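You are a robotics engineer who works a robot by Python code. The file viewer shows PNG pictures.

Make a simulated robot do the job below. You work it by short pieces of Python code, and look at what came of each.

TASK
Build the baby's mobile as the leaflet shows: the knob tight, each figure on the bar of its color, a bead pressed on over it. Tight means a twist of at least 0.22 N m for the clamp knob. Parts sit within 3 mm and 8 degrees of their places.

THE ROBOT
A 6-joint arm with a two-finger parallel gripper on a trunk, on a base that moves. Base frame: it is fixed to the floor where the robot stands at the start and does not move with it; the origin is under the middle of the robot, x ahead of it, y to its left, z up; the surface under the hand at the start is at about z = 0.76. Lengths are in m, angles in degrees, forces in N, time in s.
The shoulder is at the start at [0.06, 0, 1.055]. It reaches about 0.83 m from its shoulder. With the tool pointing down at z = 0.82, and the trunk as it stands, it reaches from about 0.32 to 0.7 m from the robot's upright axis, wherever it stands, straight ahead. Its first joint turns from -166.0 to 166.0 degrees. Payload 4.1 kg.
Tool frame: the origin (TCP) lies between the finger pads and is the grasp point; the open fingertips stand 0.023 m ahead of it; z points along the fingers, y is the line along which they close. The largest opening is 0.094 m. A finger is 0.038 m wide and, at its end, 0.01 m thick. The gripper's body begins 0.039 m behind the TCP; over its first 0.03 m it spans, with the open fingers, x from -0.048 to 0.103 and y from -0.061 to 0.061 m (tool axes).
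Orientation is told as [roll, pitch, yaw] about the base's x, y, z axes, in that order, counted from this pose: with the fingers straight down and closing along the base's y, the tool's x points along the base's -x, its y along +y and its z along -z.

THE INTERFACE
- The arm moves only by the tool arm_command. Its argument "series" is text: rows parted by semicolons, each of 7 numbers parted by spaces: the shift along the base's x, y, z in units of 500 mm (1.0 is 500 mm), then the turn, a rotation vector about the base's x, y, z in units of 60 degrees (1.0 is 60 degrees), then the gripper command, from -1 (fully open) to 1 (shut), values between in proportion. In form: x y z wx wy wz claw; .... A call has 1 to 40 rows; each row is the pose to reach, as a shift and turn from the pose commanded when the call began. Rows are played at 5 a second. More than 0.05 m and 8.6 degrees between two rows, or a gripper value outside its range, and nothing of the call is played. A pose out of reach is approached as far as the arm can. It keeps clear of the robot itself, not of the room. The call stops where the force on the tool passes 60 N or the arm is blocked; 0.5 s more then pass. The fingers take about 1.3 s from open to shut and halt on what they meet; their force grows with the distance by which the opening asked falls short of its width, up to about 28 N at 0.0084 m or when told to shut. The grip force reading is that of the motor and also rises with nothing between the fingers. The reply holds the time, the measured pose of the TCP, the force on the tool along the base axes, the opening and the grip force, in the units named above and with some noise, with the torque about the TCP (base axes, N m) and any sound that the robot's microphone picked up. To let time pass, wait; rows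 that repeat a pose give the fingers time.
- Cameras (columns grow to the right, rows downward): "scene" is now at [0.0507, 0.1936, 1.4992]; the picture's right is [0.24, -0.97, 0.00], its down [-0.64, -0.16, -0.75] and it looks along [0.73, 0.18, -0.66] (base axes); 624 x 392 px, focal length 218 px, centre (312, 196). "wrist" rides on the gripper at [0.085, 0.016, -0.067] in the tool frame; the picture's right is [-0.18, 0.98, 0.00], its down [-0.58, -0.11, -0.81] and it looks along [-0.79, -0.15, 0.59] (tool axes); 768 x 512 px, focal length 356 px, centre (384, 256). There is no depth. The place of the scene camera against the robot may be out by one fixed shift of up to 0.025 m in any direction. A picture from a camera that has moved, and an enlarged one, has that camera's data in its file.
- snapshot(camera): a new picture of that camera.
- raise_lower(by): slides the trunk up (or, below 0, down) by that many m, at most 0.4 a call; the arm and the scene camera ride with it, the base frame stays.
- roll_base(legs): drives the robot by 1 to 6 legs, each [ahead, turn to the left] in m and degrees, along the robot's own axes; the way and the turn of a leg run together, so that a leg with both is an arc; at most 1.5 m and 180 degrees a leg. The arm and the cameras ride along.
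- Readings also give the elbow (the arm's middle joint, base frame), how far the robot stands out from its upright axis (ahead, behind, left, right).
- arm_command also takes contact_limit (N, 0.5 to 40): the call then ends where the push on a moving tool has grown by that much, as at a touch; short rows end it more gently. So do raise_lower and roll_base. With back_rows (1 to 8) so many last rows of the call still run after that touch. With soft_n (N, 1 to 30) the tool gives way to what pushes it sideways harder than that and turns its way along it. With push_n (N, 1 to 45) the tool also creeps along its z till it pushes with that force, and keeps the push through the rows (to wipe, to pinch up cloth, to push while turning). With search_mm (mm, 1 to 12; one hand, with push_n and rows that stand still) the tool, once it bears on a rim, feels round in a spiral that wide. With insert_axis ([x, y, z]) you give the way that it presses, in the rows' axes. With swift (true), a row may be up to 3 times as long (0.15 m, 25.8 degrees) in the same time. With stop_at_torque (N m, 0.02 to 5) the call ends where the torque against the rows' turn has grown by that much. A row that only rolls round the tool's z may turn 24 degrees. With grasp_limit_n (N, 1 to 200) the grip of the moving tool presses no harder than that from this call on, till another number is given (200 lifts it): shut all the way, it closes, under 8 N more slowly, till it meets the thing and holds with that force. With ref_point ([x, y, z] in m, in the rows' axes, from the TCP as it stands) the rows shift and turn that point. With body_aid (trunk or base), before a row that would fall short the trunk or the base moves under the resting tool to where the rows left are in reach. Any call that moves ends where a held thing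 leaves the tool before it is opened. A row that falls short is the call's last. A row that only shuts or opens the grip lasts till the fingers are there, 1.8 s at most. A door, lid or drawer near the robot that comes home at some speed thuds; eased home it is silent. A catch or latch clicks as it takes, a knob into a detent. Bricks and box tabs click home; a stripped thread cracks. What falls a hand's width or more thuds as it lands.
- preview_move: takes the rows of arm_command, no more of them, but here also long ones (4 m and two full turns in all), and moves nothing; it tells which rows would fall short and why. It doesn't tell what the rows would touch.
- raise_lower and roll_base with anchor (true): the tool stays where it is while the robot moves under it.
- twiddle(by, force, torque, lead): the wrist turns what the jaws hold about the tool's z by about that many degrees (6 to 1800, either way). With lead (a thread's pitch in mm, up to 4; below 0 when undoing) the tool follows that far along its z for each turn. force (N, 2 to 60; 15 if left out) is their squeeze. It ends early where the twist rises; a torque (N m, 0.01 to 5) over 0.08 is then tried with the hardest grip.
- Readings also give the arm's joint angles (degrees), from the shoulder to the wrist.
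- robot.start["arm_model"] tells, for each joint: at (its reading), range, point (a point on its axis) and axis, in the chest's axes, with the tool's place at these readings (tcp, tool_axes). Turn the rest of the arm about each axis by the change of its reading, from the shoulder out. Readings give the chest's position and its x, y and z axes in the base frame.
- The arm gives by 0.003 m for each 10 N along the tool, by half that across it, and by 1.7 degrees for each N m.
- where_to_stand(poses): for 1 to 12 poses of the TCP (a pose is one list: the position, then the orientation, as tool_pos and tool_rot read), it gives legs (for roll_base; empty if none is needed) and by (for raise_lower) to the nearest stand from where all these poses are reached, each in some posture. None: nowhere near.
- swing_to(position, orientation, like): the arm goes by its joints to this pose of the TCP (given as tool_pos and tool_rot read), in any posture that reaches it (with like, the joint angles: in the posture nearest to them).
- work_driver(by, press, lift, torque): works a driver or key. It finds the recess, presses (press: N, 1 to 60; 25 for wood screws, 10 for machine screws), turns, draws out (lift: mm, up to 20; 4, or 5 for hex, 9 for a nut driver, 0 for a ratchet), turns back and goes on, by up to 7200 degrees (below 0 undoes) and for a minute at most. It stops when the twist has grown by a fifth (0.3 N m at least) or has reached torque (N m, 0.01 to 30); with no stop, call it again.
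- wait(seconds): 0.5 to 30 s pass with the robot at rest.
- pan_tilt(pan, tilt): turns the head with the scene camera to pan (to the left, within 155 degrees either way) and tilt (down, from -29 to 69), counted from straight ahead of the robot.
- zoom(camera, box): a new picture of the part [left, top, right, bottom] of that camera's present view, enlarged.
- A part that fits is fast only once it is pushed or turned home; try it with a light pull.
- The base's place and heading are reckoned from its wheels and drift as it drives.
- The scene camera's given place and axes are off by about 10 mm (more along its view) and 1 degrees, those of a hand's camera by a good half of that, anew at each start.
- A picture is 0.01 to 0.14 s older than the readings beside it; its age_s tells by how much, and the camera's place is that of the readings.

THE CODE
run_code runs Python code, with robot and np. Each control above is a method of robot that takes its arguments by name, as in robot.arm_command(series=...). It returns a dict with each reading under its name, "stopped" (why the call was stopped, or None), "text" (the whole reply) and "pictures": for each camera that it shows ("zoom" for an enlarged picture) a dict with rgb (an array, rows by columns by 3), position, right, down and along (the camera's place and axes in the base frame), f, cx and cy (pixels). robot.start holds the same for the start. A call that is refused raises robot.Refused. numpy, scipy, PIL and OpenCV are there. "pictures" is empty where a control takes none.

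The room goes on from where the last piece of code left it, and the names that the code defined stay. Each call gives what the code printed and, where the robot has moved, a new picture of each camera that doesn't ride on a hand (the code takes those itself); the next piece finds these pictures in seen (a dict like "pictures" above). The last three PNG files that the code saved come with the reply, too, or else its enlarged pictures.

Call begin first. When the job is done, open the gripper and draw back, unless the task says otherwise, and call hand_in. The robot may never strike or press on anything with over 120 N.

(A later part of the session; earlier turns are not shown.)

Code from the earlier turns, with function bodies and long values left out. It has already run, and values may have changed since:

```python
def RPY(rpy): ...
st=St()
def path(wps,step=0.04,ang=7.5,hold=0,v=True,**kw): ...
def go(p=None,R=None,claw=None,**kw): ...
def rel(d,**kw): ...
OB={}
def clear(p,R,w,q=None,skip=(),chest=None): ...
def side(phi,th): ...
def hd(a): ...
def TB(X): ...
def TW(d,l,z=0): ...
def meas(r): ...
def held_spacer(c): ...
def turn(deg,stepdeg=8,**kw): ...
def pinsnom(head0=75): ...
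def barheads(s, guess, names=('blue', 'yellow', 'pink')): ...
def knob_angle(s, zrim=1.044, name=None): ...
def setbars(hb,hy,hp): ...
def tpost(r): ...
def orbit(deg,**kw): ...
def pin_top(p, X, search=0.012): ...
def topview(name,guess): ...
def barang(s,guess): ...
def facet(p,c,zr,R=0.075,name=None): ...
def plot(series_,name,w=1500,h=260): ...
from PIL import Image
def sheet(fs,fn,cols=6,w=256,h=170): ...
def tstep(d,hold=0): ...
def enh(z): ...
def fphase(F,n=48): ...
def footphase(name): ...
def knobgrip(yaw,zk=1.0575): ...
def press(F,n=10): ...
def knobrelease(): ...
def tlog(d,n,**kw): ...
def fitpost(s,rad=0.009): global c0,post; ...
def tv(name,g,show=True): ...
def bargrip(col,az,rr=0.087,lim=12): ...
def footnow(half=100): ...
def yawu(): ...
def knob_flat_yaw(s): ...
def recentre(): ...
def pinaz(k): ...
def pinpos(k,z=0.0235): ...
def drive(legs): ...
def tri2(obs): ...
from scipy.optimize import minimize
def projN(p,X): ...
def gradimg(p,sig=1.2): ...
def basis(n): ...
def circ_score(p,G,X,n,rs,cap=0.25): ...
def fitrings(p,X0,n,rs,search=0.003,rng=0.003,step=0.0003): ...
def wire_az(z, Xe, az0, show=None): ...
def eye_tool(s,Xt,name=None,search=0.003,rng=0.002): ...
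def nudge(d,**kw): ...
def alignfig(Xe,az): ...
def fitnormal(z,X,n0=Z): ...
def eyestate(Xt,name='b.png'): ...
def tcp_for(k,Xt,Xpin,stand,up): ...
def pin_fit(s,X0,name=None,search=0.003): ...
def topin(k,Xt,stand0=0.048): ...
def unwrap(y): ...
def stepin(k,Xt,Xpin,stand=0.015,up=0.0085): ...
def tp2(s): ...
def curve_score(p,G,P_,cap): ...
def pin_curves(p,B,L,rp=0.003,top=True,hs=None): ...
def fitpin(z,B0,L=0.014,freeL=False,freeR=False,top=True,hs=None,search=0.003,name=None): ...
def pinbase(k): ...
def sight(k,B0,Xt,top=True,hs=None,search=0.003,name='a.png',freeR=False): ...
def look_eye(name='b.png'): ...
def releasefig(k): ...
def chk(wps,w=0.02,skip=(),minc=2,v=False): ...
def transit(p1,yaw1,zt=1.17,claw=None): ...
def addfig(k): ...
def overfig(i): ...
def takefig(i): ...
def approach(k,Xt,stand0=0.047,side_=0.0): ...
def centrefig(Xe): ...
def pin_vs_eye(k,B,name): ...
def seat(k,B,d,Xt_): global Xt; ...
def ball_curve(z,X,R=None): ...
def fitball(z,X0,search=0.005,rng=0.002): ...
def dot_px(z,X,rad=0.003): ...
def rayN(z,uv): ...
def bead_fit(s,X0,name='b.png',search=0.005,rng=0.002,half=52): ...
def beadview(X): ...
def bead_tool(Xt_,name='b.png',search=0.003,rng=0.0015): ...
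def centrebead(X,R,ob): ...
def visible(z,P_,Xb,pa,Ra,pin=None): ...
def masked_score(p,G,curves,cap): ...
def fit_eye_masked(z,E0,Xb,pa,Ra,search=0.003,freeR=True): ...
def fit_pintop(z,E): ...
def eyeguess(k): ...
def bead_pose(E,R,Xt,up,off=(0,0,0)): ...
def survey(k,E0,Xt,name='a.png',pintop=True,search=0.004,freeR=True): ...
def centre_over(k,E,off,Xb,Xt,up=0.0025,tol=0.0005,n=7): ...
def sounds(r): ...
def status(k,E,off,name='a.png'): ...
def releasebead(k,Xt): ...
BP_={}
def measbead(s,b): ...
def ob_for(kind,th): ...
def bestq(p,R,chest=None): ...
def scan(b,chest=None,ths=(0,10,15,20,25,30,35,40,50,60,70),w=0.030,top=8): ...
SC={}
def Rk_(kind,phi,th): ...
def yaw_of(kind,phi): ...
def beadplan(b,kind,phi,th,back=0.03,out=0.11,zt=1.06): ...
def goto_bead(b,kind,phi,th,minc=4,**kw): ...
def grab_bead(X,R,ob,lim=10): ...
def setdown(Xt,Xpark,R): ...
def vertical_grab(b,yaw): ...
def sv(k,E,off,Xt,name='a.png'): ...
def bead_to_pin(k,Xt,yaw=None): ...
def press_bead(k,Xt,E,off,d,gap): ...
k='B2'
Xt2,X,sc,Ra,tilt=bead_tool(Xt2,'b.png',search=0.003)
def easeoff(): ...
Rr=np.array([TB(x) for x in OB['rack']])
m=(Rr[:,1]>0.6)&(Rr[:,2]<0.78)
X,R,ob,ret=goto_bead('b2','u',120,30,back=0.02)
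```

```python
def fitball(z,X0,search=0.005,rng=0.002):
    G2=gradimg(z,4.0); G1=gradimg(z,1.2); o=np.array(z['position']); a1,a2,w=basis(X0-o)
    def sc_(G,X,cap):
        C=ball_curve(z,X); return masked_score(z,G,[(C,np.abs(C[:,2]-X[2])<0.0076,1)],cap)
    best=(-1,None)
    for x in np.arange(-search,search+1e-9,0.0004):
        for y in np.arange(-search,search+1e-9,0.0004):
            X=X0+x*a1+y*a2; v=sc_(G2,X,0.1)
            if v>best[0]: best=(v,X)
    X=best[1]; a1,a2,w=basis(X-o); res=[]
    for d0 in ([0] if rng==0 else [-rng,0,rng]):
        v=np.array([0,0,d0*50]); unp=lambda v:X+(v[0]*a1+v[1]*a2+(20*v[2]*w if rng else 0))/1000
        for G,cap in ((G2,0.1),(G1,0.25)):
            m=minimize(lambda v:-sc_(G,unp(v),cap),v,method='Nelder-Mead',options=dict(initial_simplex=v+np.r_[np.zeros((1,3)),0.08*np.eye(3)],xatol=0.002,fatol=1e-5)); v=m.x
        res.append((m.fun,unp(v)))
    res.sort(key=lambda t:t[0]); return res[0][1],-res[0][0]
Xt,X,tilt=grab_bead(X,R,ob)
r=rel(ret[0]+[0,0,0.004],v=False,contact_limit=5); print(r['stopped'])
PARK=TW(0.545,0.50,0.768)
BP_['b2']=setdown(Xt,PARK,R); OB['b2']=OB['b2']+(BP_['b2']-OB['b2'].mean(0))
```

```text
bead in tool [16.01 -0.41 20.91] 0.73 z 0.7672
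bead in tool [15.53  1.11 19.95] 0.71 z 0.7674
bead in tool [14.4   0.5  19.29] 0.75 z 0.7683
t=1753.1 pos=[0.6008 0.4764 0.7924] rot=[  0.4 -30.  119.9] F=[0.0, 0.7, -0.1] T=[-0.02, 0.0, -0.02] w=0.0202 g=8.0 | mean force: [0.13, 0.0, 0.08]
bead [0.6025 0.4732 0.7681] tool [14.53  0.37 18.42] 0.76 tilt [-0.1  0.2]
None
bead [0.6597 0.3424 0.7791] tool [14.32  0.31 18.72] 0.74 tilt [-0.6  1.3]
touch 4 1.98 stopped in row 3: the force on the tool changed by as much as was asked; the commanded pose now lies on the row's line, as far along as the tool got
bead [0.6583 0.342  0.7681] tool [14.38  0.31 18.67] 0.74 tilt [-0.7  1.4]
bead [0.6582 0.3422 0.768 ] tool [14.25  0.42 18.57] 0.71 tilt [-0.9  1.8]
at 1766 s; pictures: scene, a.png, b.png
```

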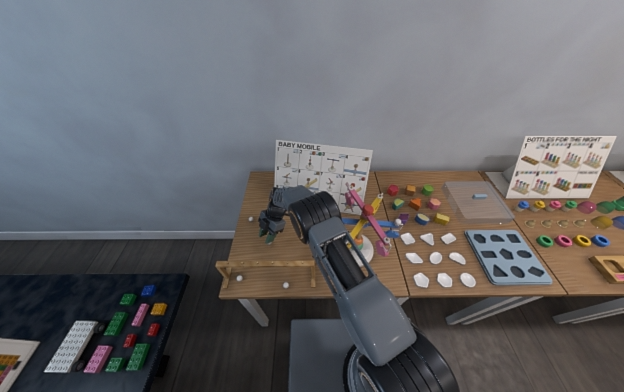

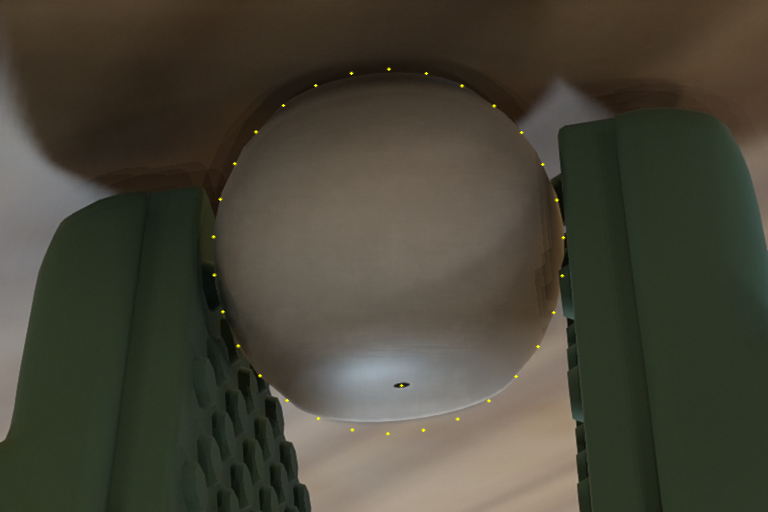

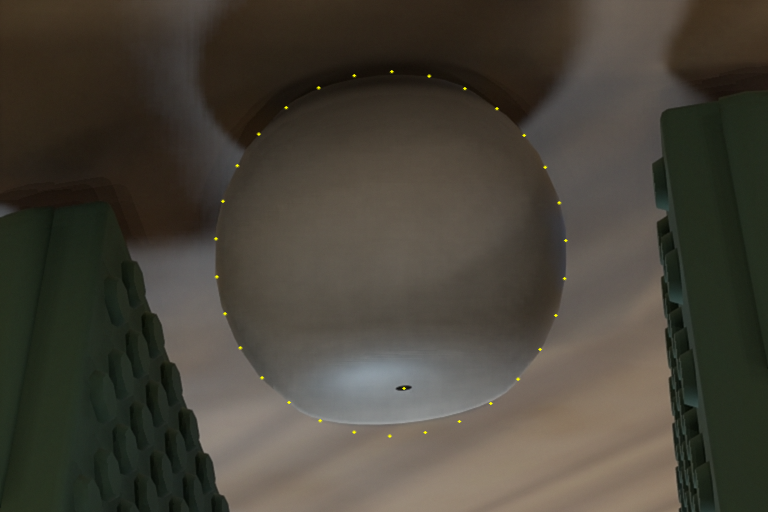

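```python
def press_bead(k,Xt,E,off,d,gap):
    u=hd(pinaz(k))
    for it in range(8):
        r=nudge([0.3*d[0],0.3*d[1],-0.0015],contact_limit=4)
        E,d,gap=sv(k,E,off,Xt,'b.png'); f=st.last['mean force'][2]
        if gap<-0.002: break
        if f>3.5: raise RuntimeError('met the pin top')
    heard=[]; F=np.zeros(3); X2=Xt.copy(); zseat=E[2]+0.008
    for it in range(24):
        lat=np.clip(0.00025*F[:2],-0.0006,0.0006)
        s_=0.0015 if F[2]<2 else 0.001
        r=nudge([lat[0],lat[1],-s_]); heard+=sounds(r); F=np.array(r.get('mean force') or r['contact_force'])
        zb=(meas(r)[0]+meas(r)[1]@Xt)[2]
        print('  F',F,'above seat',round(1000*(zb-zseat),1),sounds(r))
        if (heard and F[2]>5) or F[2]>12: break
    X2,X,sc,Ra,tilt=bead_tool(Xt,'a.png',search=0.003); heard+=sounds(st.last)
    return heard,F,X2
Xt=vertical_grab('b2',120)
k='Y1'
E,off,d,gap=bead_to_pin(k,Xt)
heard,F,Xt2=press_bead(k,Xt,E,off,d,gap); print(heard)
```

```text
bead [0.6577 0.3423 0.7668] 0.82 dot [-0.01 -0.01]
bead in tool [ 8.95  0.84 21.07] 0.71 z 0.7672
bead in tool [ 9.    0.91 19.  ] 0.72 z 0.7675
t=1774.3 pos=[0.654  0.3508 0.7845] rot=[  0.1   0.2 120. ] F=[-0.5, 0.1, -0.5] T=[-0.01, 0.01, -0.01] w=0.0199 g=8.0 | mean force: [0.04, -0.24, -0.1]
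bead [0.6576 0.3426 0.7678] tool [ 8.6   0.36 18.41] 0.78 tilt [-0.1  0.3]
bead [0.6577 0.3428 0.7677] tool [ 8.57  0.35 18.43] 0.75 tilt [-0.2  0.1]
bead [0.6585 0.3406 0.8087] tool [ 8.49  0.35 18.52] 0.6 tilt [-0.1  0.3]
pin off eye [-0.52 -0.01] 1.03
eye [0.4684 0.0888 1.0048] 0.77 eye-bead [  6.63 -12.49 -28.2 ]
   eye [0.4684 0.0897 1.0049] 0.78 d [-0.3  -1.05] gap 3.8 F [0.18, -0.24, -0.08]
   eye [0.4693 0.0898 1.0049] 0.77 d [-0.29 -1.19] gap 2.1 F [0.03, 0.02, -0.42]
   eye [0.4691 0.0901 1.0055] 0.78 d [-0.07 -0.31] gap 2.0 F [0.01, -0.13, -0.34]
   eye [0.4693 0.0897 1.0043] 0.78 d [-0.14 -0.33] gap 0.5 F [0.15, -0.14, -0.09]
   eye [0.4698 0.0897 1.0049] 0.77 d [0.08 0.58] gap -0.5 F [0.22, -0.07, 0.25]
   eye [0.4687 0.0898 1.005 ] 0.77 d [-0.17 -0.5 ] gap -2.6 F [0.07, -0.18, 0.19]
  F [-0.37  0.59  1.17] above seat 6.6 []
  F [-0.43  2.    2.75] above seat 5.3 []
  F [-0.28  1.3   2.16] above seat 4.1 []
  F [-0.14 -0.65 -0.03] above seat 2.2 []
  F [-0.19 -0.11 -0.02] above seat 0.3 []
  F [-0.37  0.52  0.2 ] above seat -0.7 []
  F [-0.21  0.16 -0.24] above seat -1.7 []
  F [-1.64  1.26  3.03] above seat -1.9 ['heard: snap']
  F [-1.49  0.47  5.31] above seat -2.1 []
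bead [0.4681 0.0911 1.01  ] tool [ 8.57  0.39 18.45] 0.68 tilt [0.2 0.6]
['heard: snap']
at 1798 s; pictures: scene, c.png, b.png, a.png
```

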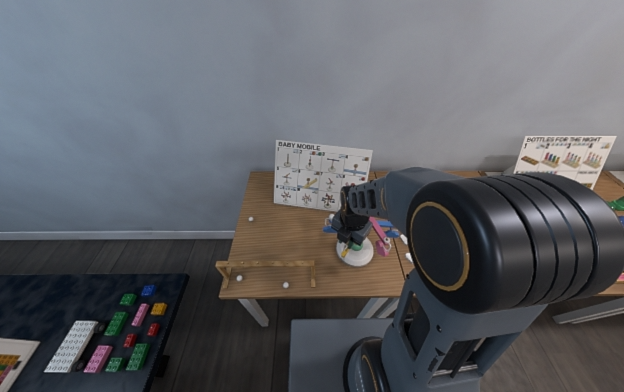

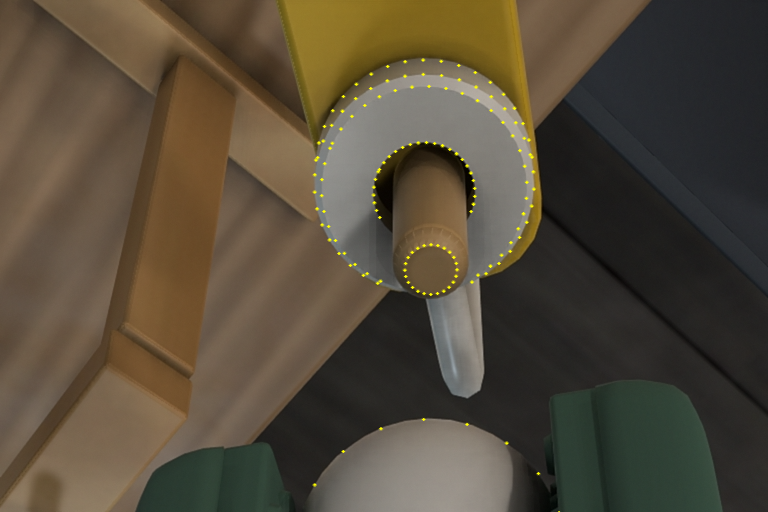

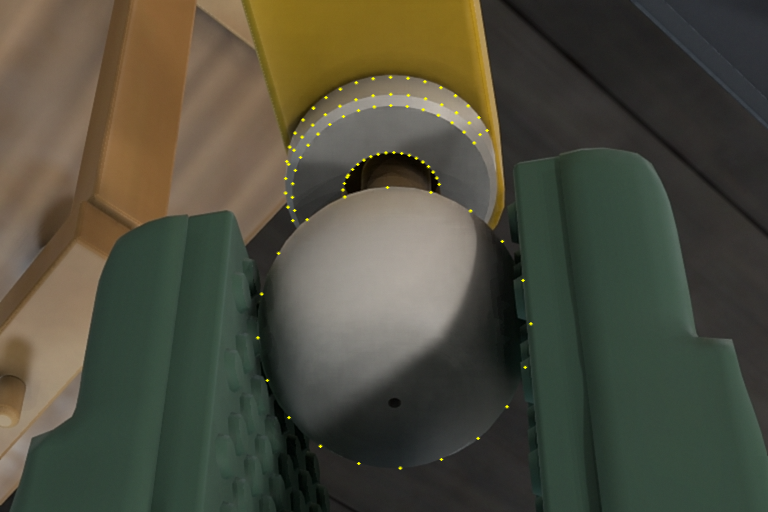

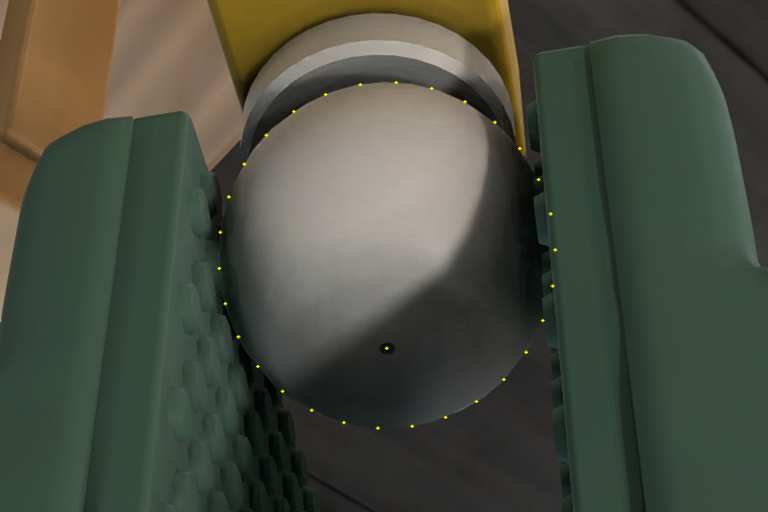

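```python
easeoff(); X=releasebead(k,Xt2)
res=[]
for th in (50,60):
  for (d_,l_) in [(0.56,0.50),(0.58,0.55),(0.60,0.50),(0.56,0.56),(0.54,0.42),(0.60,0.44),(0.52,0.54)]:
    for phi in range(-60,121,15):
        R=side(phi,th); ob=ob_for('s',th); p=TW(d_,l_,0.768)-R@ob
        q,e=bestq(p,R)
        if e>0.001: continue
        c_=clear(p,R,0.031,q,skip=('b3','b4')); tb=c_.pop('table'); m=min(c_.items(),key=lambda t:t[1][0])
        res.append((th,d_,l_,phi,round(m[1][0]*1000),m[0],m[1][1],q.round(0)))
for th in (50,60):
    for o in sorted([o for o in res if o[0]==th],key=lambda o:-o[4])[:10]: print(o)
```

```text
eased [-0.61, 0.54, 2.0]
open [] [-0.1, 0.02, 1.3]
bead [0.468  0.0912 1.0108] tool [ 8.62  0.37 17.25] 0.71 tilt [-0.8  0.1]
(50, 0.52, 0.54, 120, 72, 'mB1', 'fore', array([-26.,  89.,  45.,  49.,  74.,  45.]))
(50, 0.56, 0.56, 75, 70, 'b5', 'tip+', array([-27.,  77.,  71.,  88.,  43.,  43.]))
(50, 0.56, 0.56, 90, 68, 'mB1', 'fore', array([-26.,  83.,  59.,  70.,  53.,  50.]))
(50, 0.52, 0.54, 105, 65, 'mB1', 'fore', array([-26.,  81.,  62.,  61.,  61.,  43.]))
(50, 0.52, 0.54, 90, 61, 'mB1', 'fore', array([-26.,  76.,  75.,  77.,  50.,  38.]))
(50, 0.58, 0.55, 90, 56, 'mB1', 'fore', array([-24.,  85.,  53.,  66.,  55.,  53.]))
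(50, 0.58, 0.55, 75, 55, 'b5', 'tip+', array([-25.,  79.,  67.,  84.,  44.,  46.]))
(50, 0.58, 0.55, 60, 53, 'b5', 'tip+', array([-28.,  75.,  77., 107.,  35.,  36.]))
(50, 0.56, 0.56, 105, 52, 'b5', 'body', array([-26.,  91.,  40.,  56.,  67.,  55.]))
(50, 0.56, 0.56, 60, 48, 'rack', 'j6', array([ -30.,   74.,   80.,  -68.,  -35., -148.]))
(60, 0.58, 0.55, 60, 53, 'mB1', 'fore', array([ -26.,   78.,   77.,  -64.,  -46., -154.]))
(60, 0.56, 0.56, 75, 52, 'mB1', 'fore', array([-25.,  81.,  70.,  97.,  52.,  34.]))
(60, 0.56, 0.56, 90, 45, 'mB1', 'fore', array([-24.,  87.,  55.,  77.,  61.,  44.]))
(60, 0.52, 0.54, 75, 43, 'rack', 'j6', array([-25.,  76.,  83., 103.,  53.,  23.]))
(60, 0.52, 0.54, 105, 42, 'mB1', 'fore', array([-24.,  87.,  56.,  67.,  70.,  40.]))
(60, 0.56, 0.56, 60, 41, 'rack', 'j6', array([ -28.,   77.,   81.,  -60.,  -46., -158.]))
(60, 0.52, 0.54, 120, 40, 'mY1', 'fore0', array([-24.,  98.,  32.,  55.,  85.,  47.]))
(60, 0.52, 0.54, 90, 39, 'mB1', 'fore', array([-24.,  80.,  72.,  83.,  59.,  32.]))
(60, 0.58, 0.55, 75, 38, 'mB1', 'fore', array([-23.,  83.,  66.,  93.,  52.,  37.]))
(60, 0.58, 0.55, 90, 32, 'mB1', 'fore', array([-22.,  90.,  49.,  74.,  63.,  47.]))
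at 1802 s; pictures: scene, b.png, c.png
```

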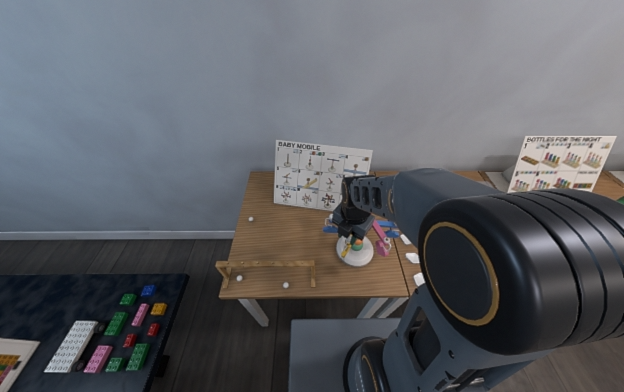

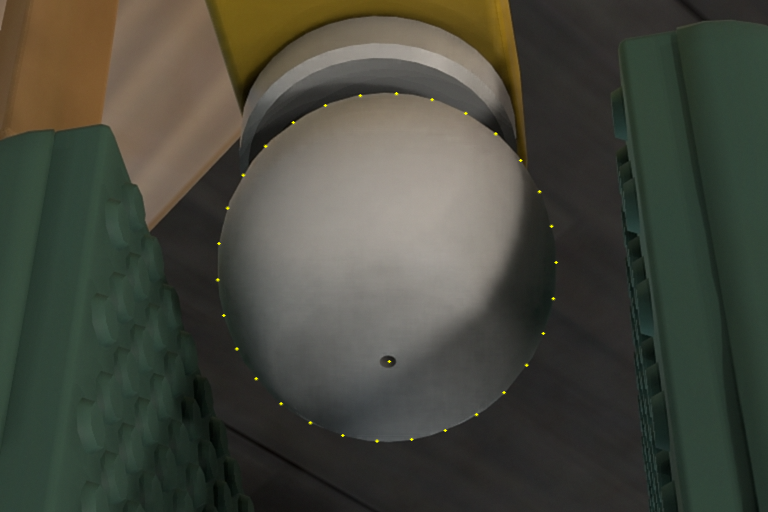

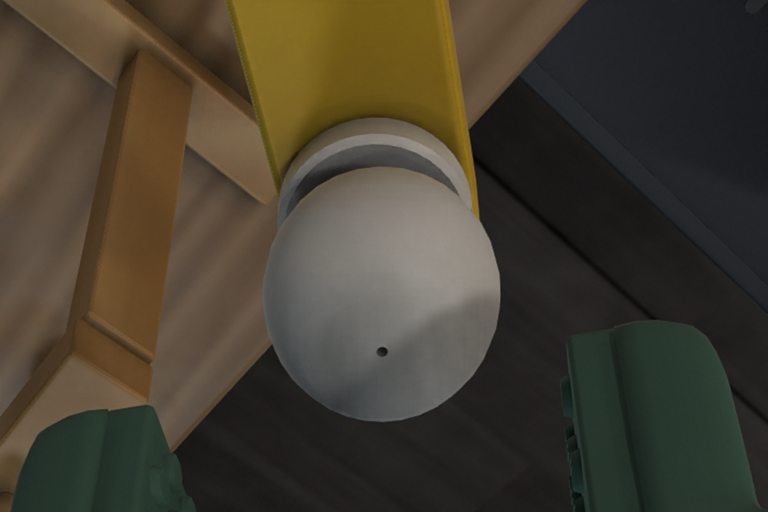

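```python
X,R,ob,ret=goto_bead('b3','s',-45,55,back=0.0,out=0.07,zt=1.04)
```

```text
[0.42  0.351 1.04 ] q [-75.  23. 127. -59.  67. -31.] err 0.0000 jump 5 {}
[0.42  0.351 0.831] q [-75.  60. 114. -71.  57.  -6.] err 0.0000 jump 3 {}
[0.449 0.322 0.807] q [-69.  65. 113. -79.  55.  -3.] err 0.0000 jump 2 {'table': (18, 'tip+')}
[0.46  0.31  0.791] q [-66.  67. 112. -83.  55.  -1.] err 0.0000 jump 2 {'table': (2, 'tip+'), 'rack': (29, 'cam')}

bead [0.4663 0.3056 0.7663] 0.86 err [ 1.22  0.4  -0.1   0.01  0.19 -0.02] [-68.5, 64.6, 0.0, 113.2, -79.0, 55.3, -2.8]
at 1811 s; pictures: scene, a.png, c.png
```

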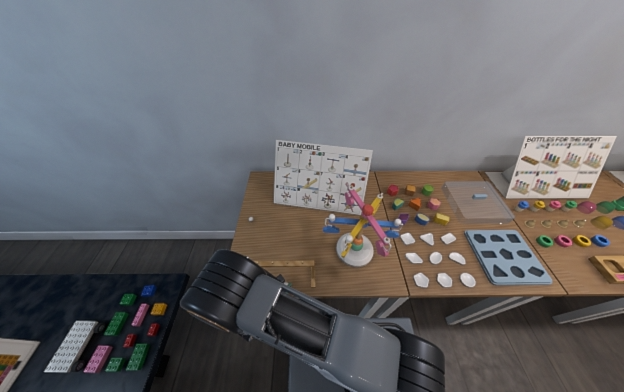

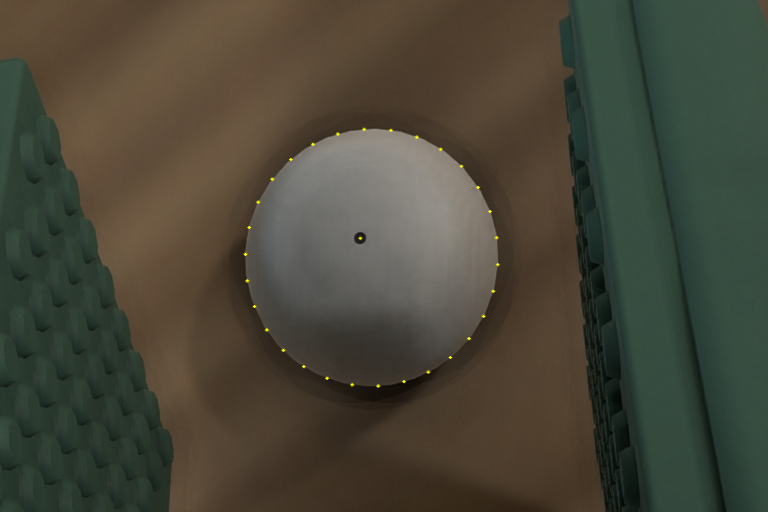

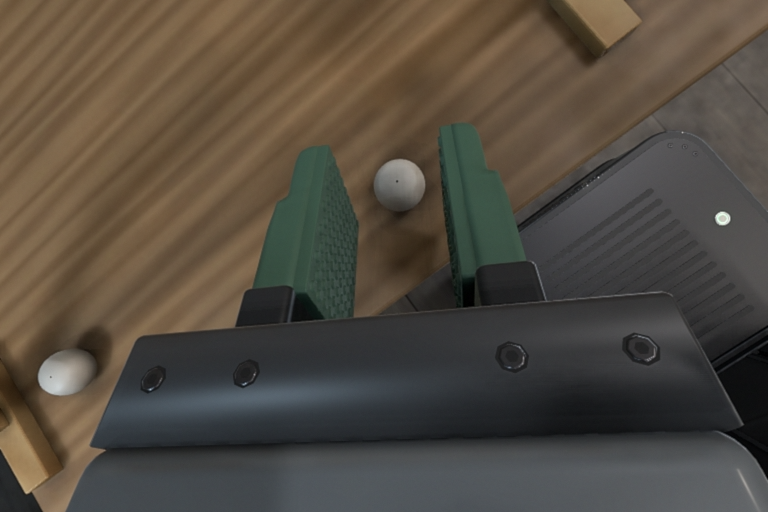

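```python
def carry_park(b,Xt,ret,kind,phi0,th,Xpark,phi1):
    R0_=st.R.copy(); pg=st.p.copy()
    wps=[(pg+ret[0]+[0,0,0.003],R0_),(pg+ret[1],R0_),(ret[2],R0_),(np.r_[ret[2][:2],1.13],RPY([0,0,yaw_of(kind,phi0)]))]
    chk(wps,w=0.021,skip=(b,),minc=1)
    r=go(*wps[0],v=False,contact_limit=5); assert not r['stopped']
    r=path(wps[1:],v=False); assert not r['stopped']
    R=Rk_(kind,phi1,th); p=Xpark-R@Xt
    transit(p,yaw_of(kind,phi1),zt=1.13)
    wps=[(np.r_[p[:2],1.03],R),(p+[0,0,0.04],R)]
    chk(wps,w=0.021,skip=(b,),minc=12,v=True); r=path(wps,v=False); assert not r['stopped']
    BP_[b]=setdown(Xt,Xpark,R); OB[b]=OB[b]+(BP_[b]-OB[b].mean(0))
X[2]=0.7672
Xt,X,tilt=grab_bead(X,R,ob,lim=15)
carry_park('b3',Xt,ret,'s',-45,55,TW(0.55,0.545,0.768),90)
```

```text
bead in tool [-17.3    0.14  22.44] 0.87 z 0.7681
bead in tool [-16.05   0.74  20.61] 0.88 z 0.7667
bead in tool [-14.44   0.13  18.38] 0.88 z 0.7676
t=1818.7 pos=[0.4591 0.3093 0.7888] rot=[  0.3  55.  135.1] F=[0.7, 0.2, 1.1] T=[-0.03, 0.0, 0.04] w=0.0198 g=12.8 | mean force: [0.31, -0.14, 0.46]
bead [0.4648 0.3051 0.7668] tool [-14.29   0.31  18.59] 0.73 tilt [-0.4  0. ]
[0.672 0.377 1.03 ] q [-24.  48.  83.  67.  61.  58.] err 0.0000 jump 5 {}
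[0.672 0.377 0.83 ] q [-24.  75.  69.  75.  57.  43.] err 0.0000 jump 2 {}

bead [0.6714 0.3854 0.7792] tool [-14.11   0.36  18.59] 0.68 tilt [-0.3  0.1]
touch 5 1.73 None
bead [0.6716 0.3838 0.7674] tool [-14.02   0.36  18.5 ] 0.74 tilt [ 0.2 -0.1]
bead [0.6716 0.3838 0.7675] tool [-13.72   0.32  18.1 ] 0.81 tilt [ 0.2 -0. ]
at 1845 s; pictures: scene, a.png, b.png
```

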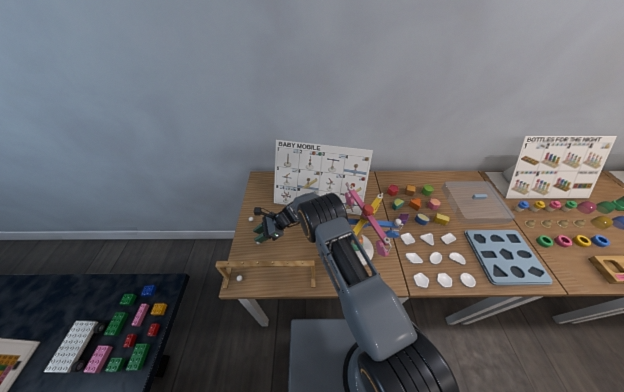

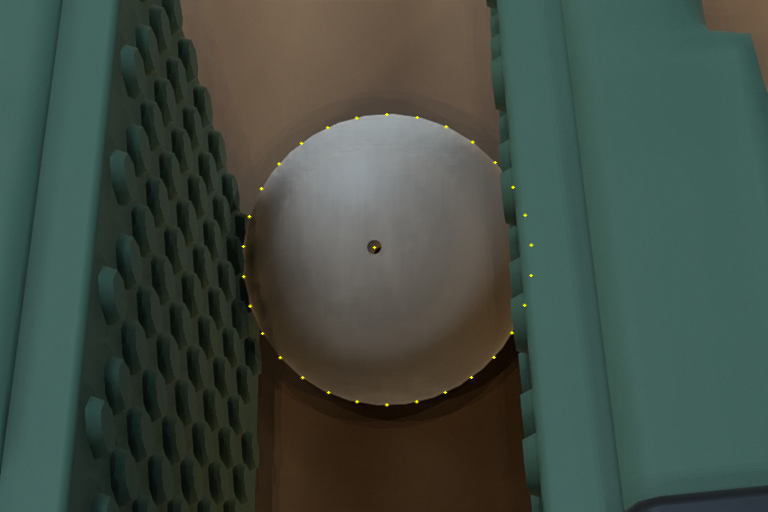

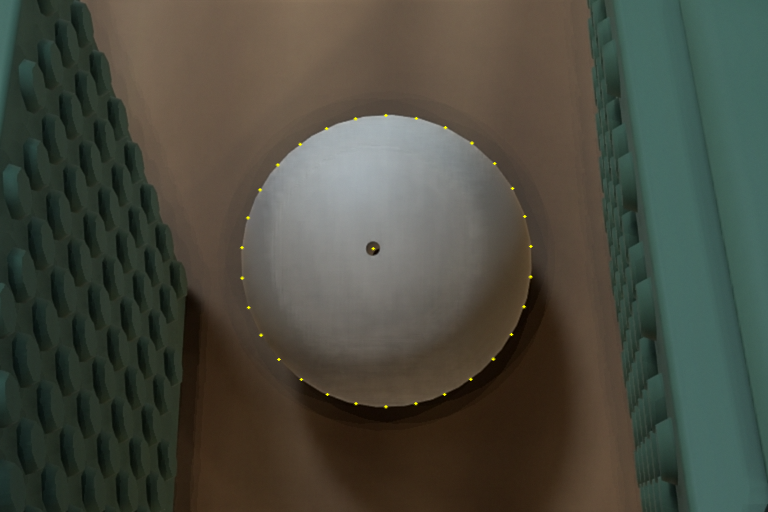

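```python
Xt=vertical_grab('b3',-90)
k='Y2'
E,off,d,gap=bead_to_pin(k,Xt)
bias=0.0005*hd(pinaz(k))
heard,F,Xt2=press_bead(k,Xt,E,off+bias,d+bias,gap); print(heard)
```

```text
bead [0.6717 0.3844 0.7676] 0.8 dot [-0.01  0.05]
bead in tool [ 9.01  3.13 20.35] 0.71 z 0.7672
bead in tool [ 9.4   1.14 19.27] 0.73 z 0.7675
bead in tool [ 8.33  0.83 19.13] 0.73 z 0.7667
t=1855.2 pos=[0.6728 0.3738 0.7854] rot=[ -0.1  -0.1 -89.9] F=[0.1, 0.0, 0.4] T=[-0.03, 0.0, 0.0] w=0.0197 g=8.2 | mean force: [0.07, 0.19, 0.35]
bead [0.6728 0.3827 0.7667] tool [ 7.92  0.35 18.69] 0.73 tilt [-0.2  0.9]
bead [0.6728 0.3827 0.7667] tool [ 7.89  0.34 18.72] 0.72 tilt [-0.3  0.9]
bead [0.6699 0.3811 0.8063] tool [ 7.76  0.32 18.9 ] 0.63 tilt [-0.5  0.6]
pin off eye [ 0.31 -0.55] 1.0
eye [ 0.6022 -0.0805  1.0045] 0.75 eye-bead [ -6.78  14.65 -27.84]
   eye [ 0.6025 -0.0822  1.0053] 0.78 d [-0.47 -0.34] gap 3.8 F [-0.07, -0.16, -0.02]
   eye [ 0.6031 -0.0805  1.0047] 0.79 d [-0.62 -0.28] gap 2.1 F [-0.04, -0.12, -0.03]
   eye [ 0.6029 -0.0796  1.0047] 0.79 d [-0.07  0.27] gap 1.1 F [-0.1, 0.01, -0.2]
   eye [ 0.6028 -0.08    1.0031] 0.78 d [-0.19  0.2 ] gap -0.3 F [0.46, -0.26, -0.13]
   eye [ 0.6031 -0.0804  1.006 ] 0.79 d [-0.25  0.24] gap -1.9 F [-0.02, -0.17, 0.36]
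   eye [ 0.6026 -0.0805  1.0046] 0.79 d [-0.52 -0.1 ] gap -3.6 F [0.21, 0.0, -0.31]
  F [ 1.66 -0.82  2.73] above seat 7.2 []
  F [ 0.36 -1.51  3.55] above seat 6.7 []
  F [ 0.06 -1.46  0.55] above seat 2.7 []
  F [-0.31 -0.31  0.  ] above seat 2.0 []
  F [-0.15  0.31 -0.17] above seat 0.7 []
  F [ 0.11  0.3  -0.1 ] above seat -1.0 []
  F [-0.03  0.78  0.45] above seat -0.9 ['heard: snap']
  F [0.1  0.25 3.58] above seat -1.3 []
  F [-0.49  0.33  6.09] above seat -2.2 []
bead [ 0.6048 -0.0821  1.0106] tool [ 7.74  0.35 18.74] 0.71 tilt [-0.3  0.4]
['heard: snap']
at 1881 s; pictures: scene, c.png, b.png, a.png
```

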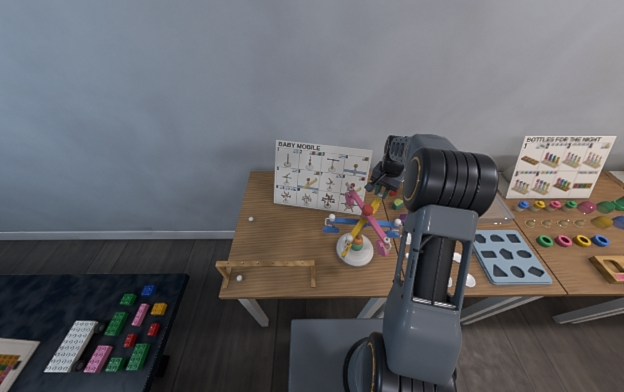

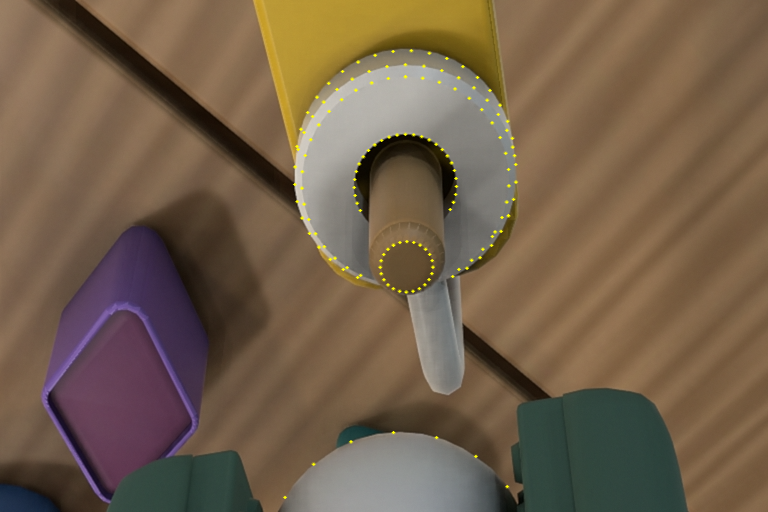

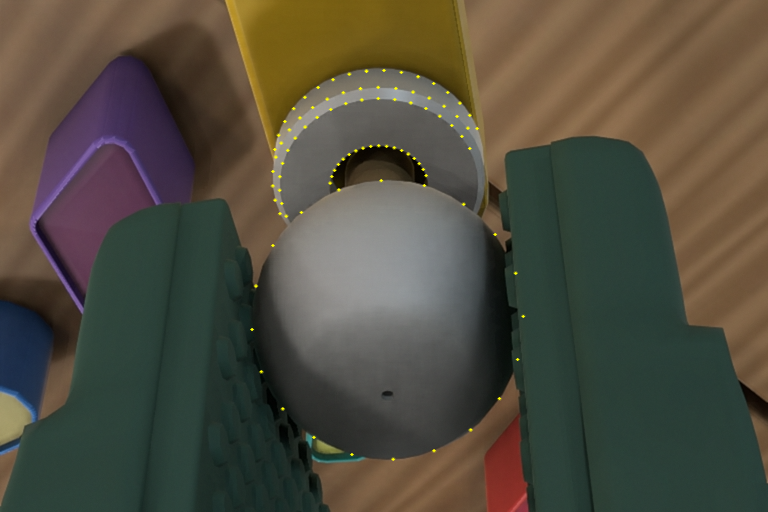

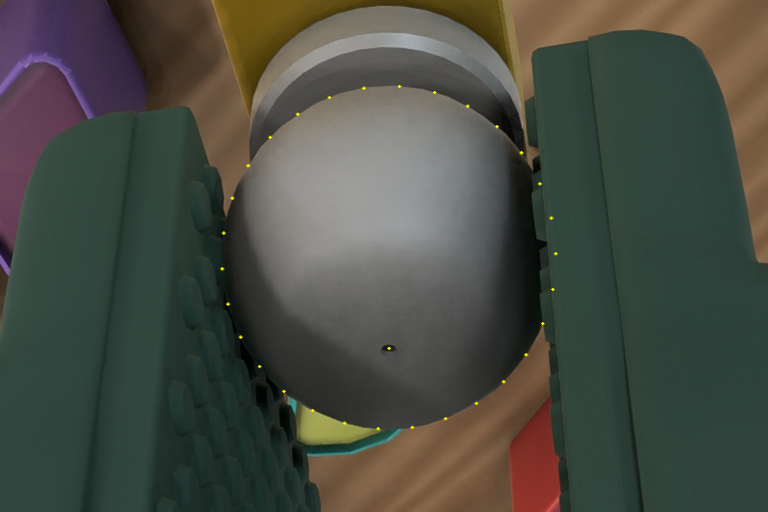

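```python
easeoff(); X=releasebead(k,Xt2)
for th in (58,62,66):
    for phi in (-20,-15,-10,-5):
        R=side(phi,th); ob=ob_for('s',th); p=BP_['b4']-R@ob; q,e=bestq(p,R)
        c_=clear(p,R,0.030,q,skip=('b4',)); print(th,phi,round(e,4),q.round(0),{k_:(round(v[0]*1000),v[1]) for k_,v in c_.items() if v[0]<0.03})
```

```text
eased [1.3, -0.93, 2.55]
open [] [0.43, -0.42, 0.66]
bead [ 0.6051 -0.0824  1.0117] tool [ 6.31  0.19 17.61] 0.78 tilt [-0.1  0. ]
58 -20 0.0 [-72.  74.  87. -90.  56. -22.] {'rack': (14, 'cam'), 'table': (2, 'tip+')}
58 -15 0.0 [-71.  73.  91. -97.  54. -19.] {'rack': (14, 'cam'), 'table': (2, 'tip+')}
58 -10 0.0 [ -71.   72.   94. -104.   53.  -16.] {'rack': (12, 'cam'), 'table': (2, 'tip+')}
58 -5 0.0 [ -70.   72.   97. -112.   53.  -13.] {'rack': (9, 'cam'), 'table': (2, 'tip+')}
62 -20 0.0 [-73.  76.  86. -92.  60. -20.] {'rack': (14, 'fin-'), 'table': (2, 'tip+')}
62 -15 0.0 [-72.  75.  90. -98.  59. -17.] {'rack': (15, 'fin-'), 'table': (2, 'tip+')}
62 -10 0.0 [ -72.   74.   93. -105.   58.  -14.] {'rack': (15, 'fin-'), 'table': (2, 'tip+')}
62 -5 0.0001 [ -71.   73.   96. -113.   57.  -11.] {'rack': (15, 'fin-'), 'table': (2, 'tip+')}
66 -20 0.0 [-74.  78.  85. -92.  64. -19.] {'rack': (14, 'fin-'), 'table': (2, 'tip+')}
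66 -15 0.0 [-73.  77.  88. -99.  63. -16.] {'rack': (15, 'fin-'), 'table': (2, 'tip+')}
66 -10 0.0001 [ -73.   76.   92. -106.   62.  -13.] {'rack': (16, 'fin-'), 'table': (2, 'tip+')}
66 -5 0.0 [ -72.   75.   95. -113.   62.  -10.] {'rack': (16, 'fin-'), 'table': (2, 'tip+')}
at 1886 s; pictures: scene, b.png, c.png
```

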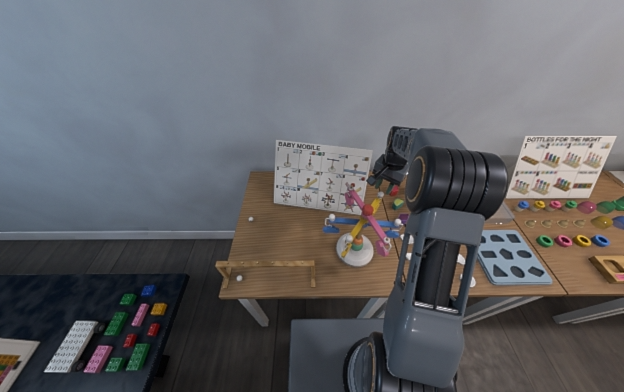

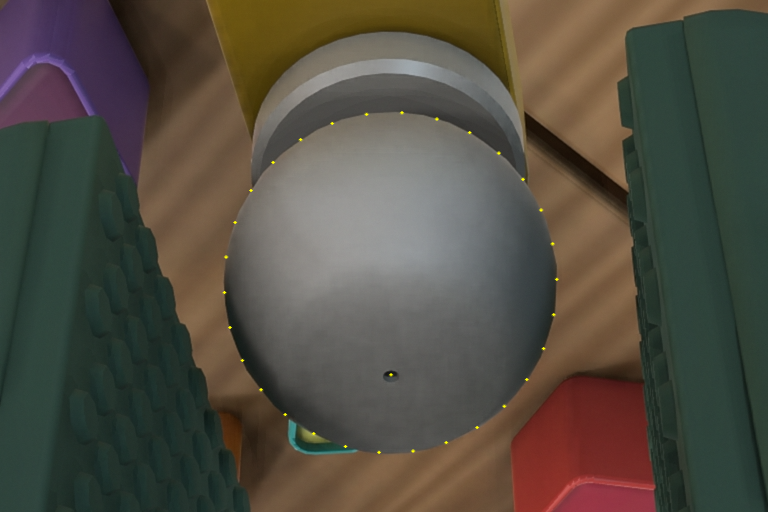

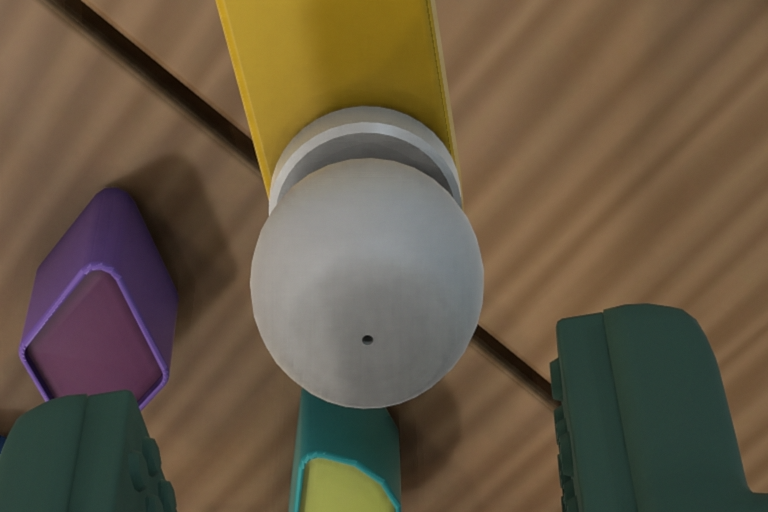

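```python
X,R,ob,ret=goto_bead('b4','s',-15,61,back=0.01,out=0.07,zt=1.04)
r=robot.zoom(camera='scene',box=[170,230,290,320]); Image.fromarray(r['pictures']['zoom']['rgb']).save('b.png')
```

```text
[0.457 0.49  1.04 ] q [-81.  33. 113. -79.  62. -39.] err 0.0000 jump 6 {}
[0.457 0.49  0.824] q [-81.  68.  98. -90.  60. -16.] err 0.0000 jump 2 {}
[0.509 0.476 0.804] q [-74.  72.  93. -96.  58. -17.] err 0.0000 jump 2 {'table': (16, 'tip+'), 'rack': (19, 'tip-')}
[0.526 0.471 0.79 ] q [-72.  75.  90. -98.  58. -18.] err 0.0000 jump 2 {'table': (2, 'tip+'), 'rack': (15, 'fin-')}

bead [0.5363 0.4691 0.767 ] 0.84 err [ 2.14  1.73 -0.93  0.03  0.03  0.14] [-74.2, 72.1, 0.0, 92.5, -96.3, 58.1, -17.5]
at 1900 s; pictures: scene, a.png, c.png, b.png
```

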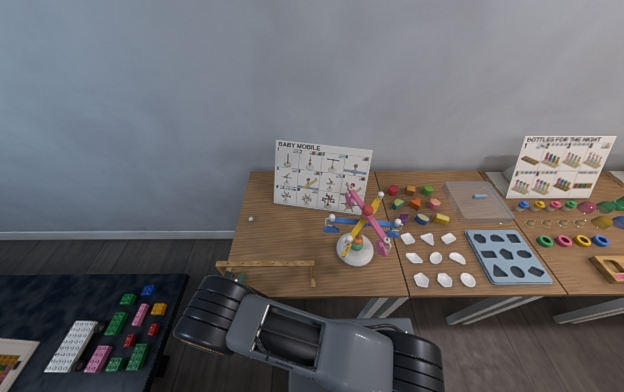

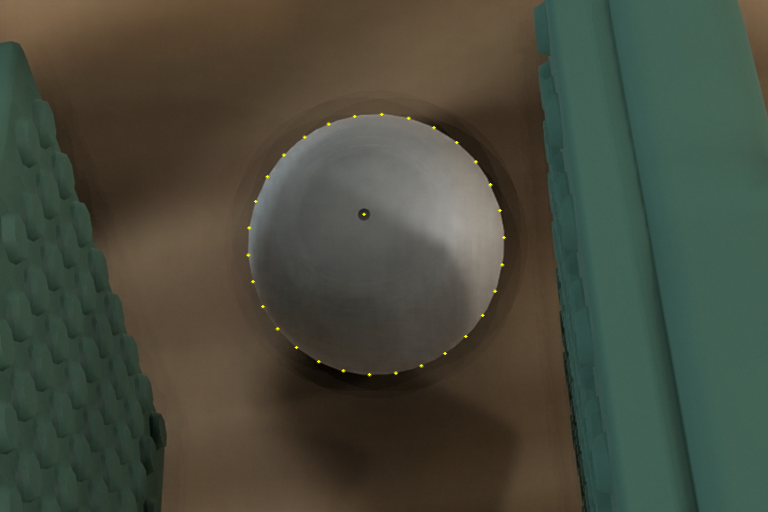

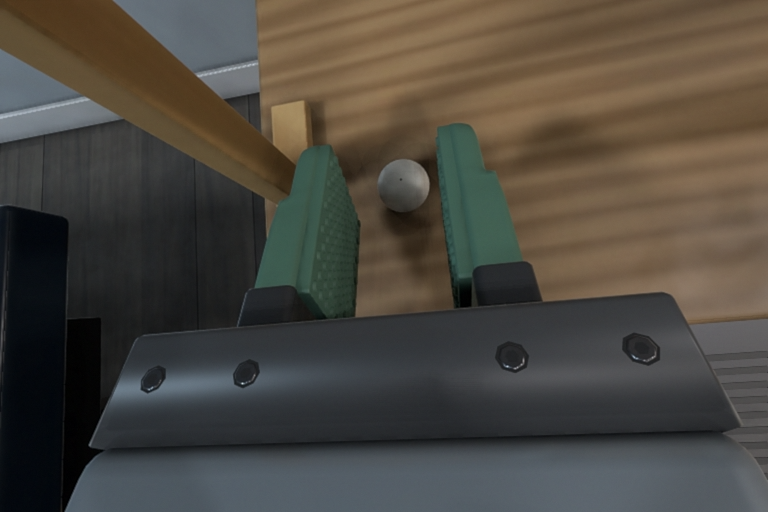

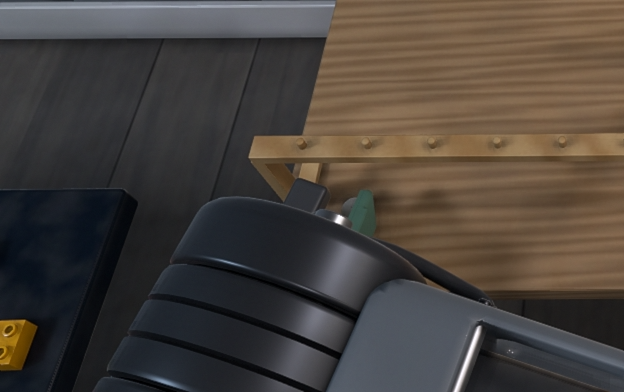

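```python
X[2]=0.7672
Xt,X,tilt=grab_bead(X,R,ob,lim=15)
carry_park('b4',Xt,ret,'s',-15,61,TW(0.55,0.555,0.768),85)
```

```text
bead in tool [-19.35  -0.05  21.19] 0.91 z 0.7666
bead in tool [-15.74   0.14  19.19] 0.9 z 0.7685
t=1905.5 pos=[0.5266 0.4726 0.7905] rot=[  0.1  61.1 165.2] F=[-1.4, -0.3, 0.0] T=[-0.02, 0.01, 0.02] w=0.0195 g=13.2 | mean force: [0.17, -0.05, -0.09]
bead [0.536  0.4688 0.7685] tool [-15.79   0.38  19.25] 0.74 tilt [ 2.7 -0. ]
[0.674 0.385 1.03 ] q [-24.  48.  86.  77.  60.  53.] err 0.0000 jump 6 {}
[0.674 0.385 0.831] q [-24.  76.  71.  85.  58.  38.] err 0.0000 jump 2 {}

bead [0.6772 0.3923 0.7793] tool [-15.73   0.41  19.42] 0.65 tilt [-0.1  0.2]
touch 5 2.08 None
bead [0.6754 0.3952 0.7662] tool [-15.73   0.38  19.4 ] 0.73 tilt [-0.   0.2]
bead [0.6749 0.3946 0.7675] tool [-14.73   0.34  18.62] 0.79 tilt [-0.2 -0. ]
at 1933 s; pictures: scene, a.png, b.png
```

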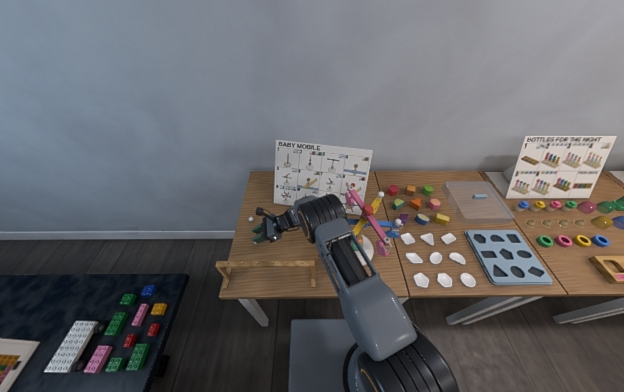

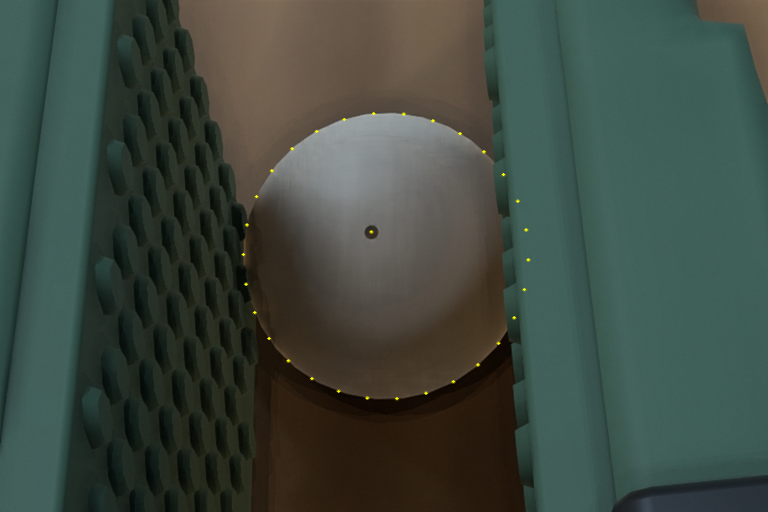

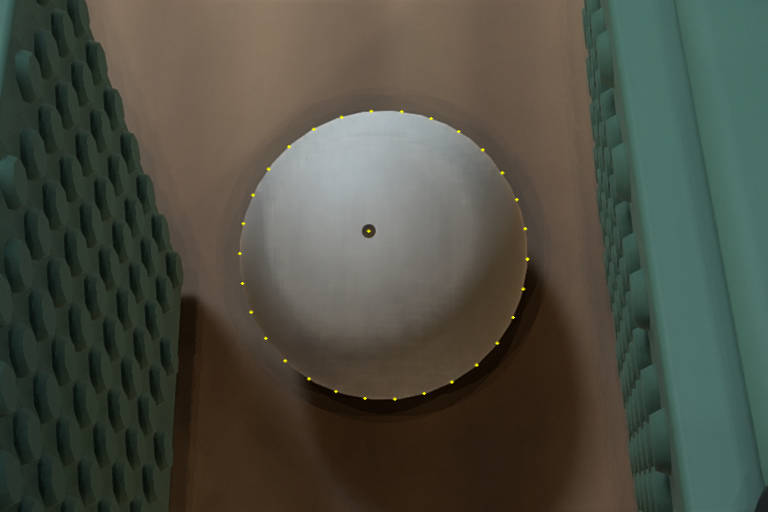

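```python
Xt=vertical_grab('b4',-95)
k='P1'
E,off,d,gap=bead_to_pin(k,Xt)
bias=0.0005*hd(pinaz(k))
heard,F,Xt2=press_bead(k,Xt,E,off+bias,d+bias,gap); print(heard)
```

```text
bead [0.6744 0.3934 0.7678] 0.82 dot [-0.01  0.05]
bead in tool [ 8.21  0.66 21.22] 0.73 z 0.767
bead in tool [ 8.05  0.58 19.15] 0.72 z 0.7662
t=1941.9 pos=[0.6738 0.3855 0.787 ] rot=[  0.1   0.1 -95. ] F=[0.2, 0.1, -0.2] T=[0.0, 0.0, 0.05] w=0.0197 g=8.5 | mean force: [0.02, 0.0, -0.12]
bead [0.6752 0.3932 0.7666] tool [ 8.56  0.26 18.88] 0.7 tilt [-0.1  0. ]
bead [0.6754 0.3935 0.7666] tool [ 8.62  0.32 18.75] 0.67 tilt [-0.3  0.6]
bead [0.6757 0.3952 0.8097] tool [ 8.44  0.3  19.  ] 0.63 tilt [-0.4  0.3]
pin off eye [0.77 0.53] 1.06
eye [ 0.4271 -0.0078  1.0334] 0.78 eye-bead [ 13.48  -0.44 -26.09]
   eye [ 0.427  -0.0069  1.0322] 0.75 d [0.35 0.19] gap 3.9 F [0.06, -0.18, 0.61]
   eye [ 0.4271 -0.0079  1.0322] 0.76 d [0.71 0.08] gap 2.2 F [-0.22, -0.23, 0.37]
   eye [ 0.4275 -0.007   1.033 ] 0.75 d [-0.78  1.24] gap 1.7 F [-0.14, 0.08, -0.12]
   eye [ 0.4267 -0.007   1.0331] 0.75 d [-0.94  0.2 ] gap 0.6 F [-0.01, -0.14, -0.03]
   eye [ 0.4274 -0.0085  1.0331] 0.74 d [-0.67  0.14] gap -2.4 F [0.24, -0.15, -0.38]
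  F [-0.05  0.21 -0.13] above seat 6.7 []
  F [-0.75  0.08  0.59] above seat 5.4 []
  F [-0.81  0.21  0.52] above seat 4.0 []
  F [-0.3   0.38  0.17] above seat 3.1 []
  F [-0.9   0.06  0.09] above seat 0.6 []
  F [-1.7  -0.02  0.45] above seat 0.0 []
  F [-0.58  0.4   0.17] above seat -0.8 []
  F [-1.75 -0.42  2.26] above seat -1.4 ['heard: snap']
  F [-0.88 -0.22  3.13] above seat -1.5 []
  F [-1.15  0.26  4.65] above seat -1.7 []
  F [-1.55 -0.16  7.55] above seat -1.9 []
bead [ 0.4253 -0.008   1.0383] tool [ 8.52  0.34 18.73] 0.63 tilt [-1.   0.1]
['heard: snap']
at 1967 s; pictures: scene, c.png, b.png, a.png
```

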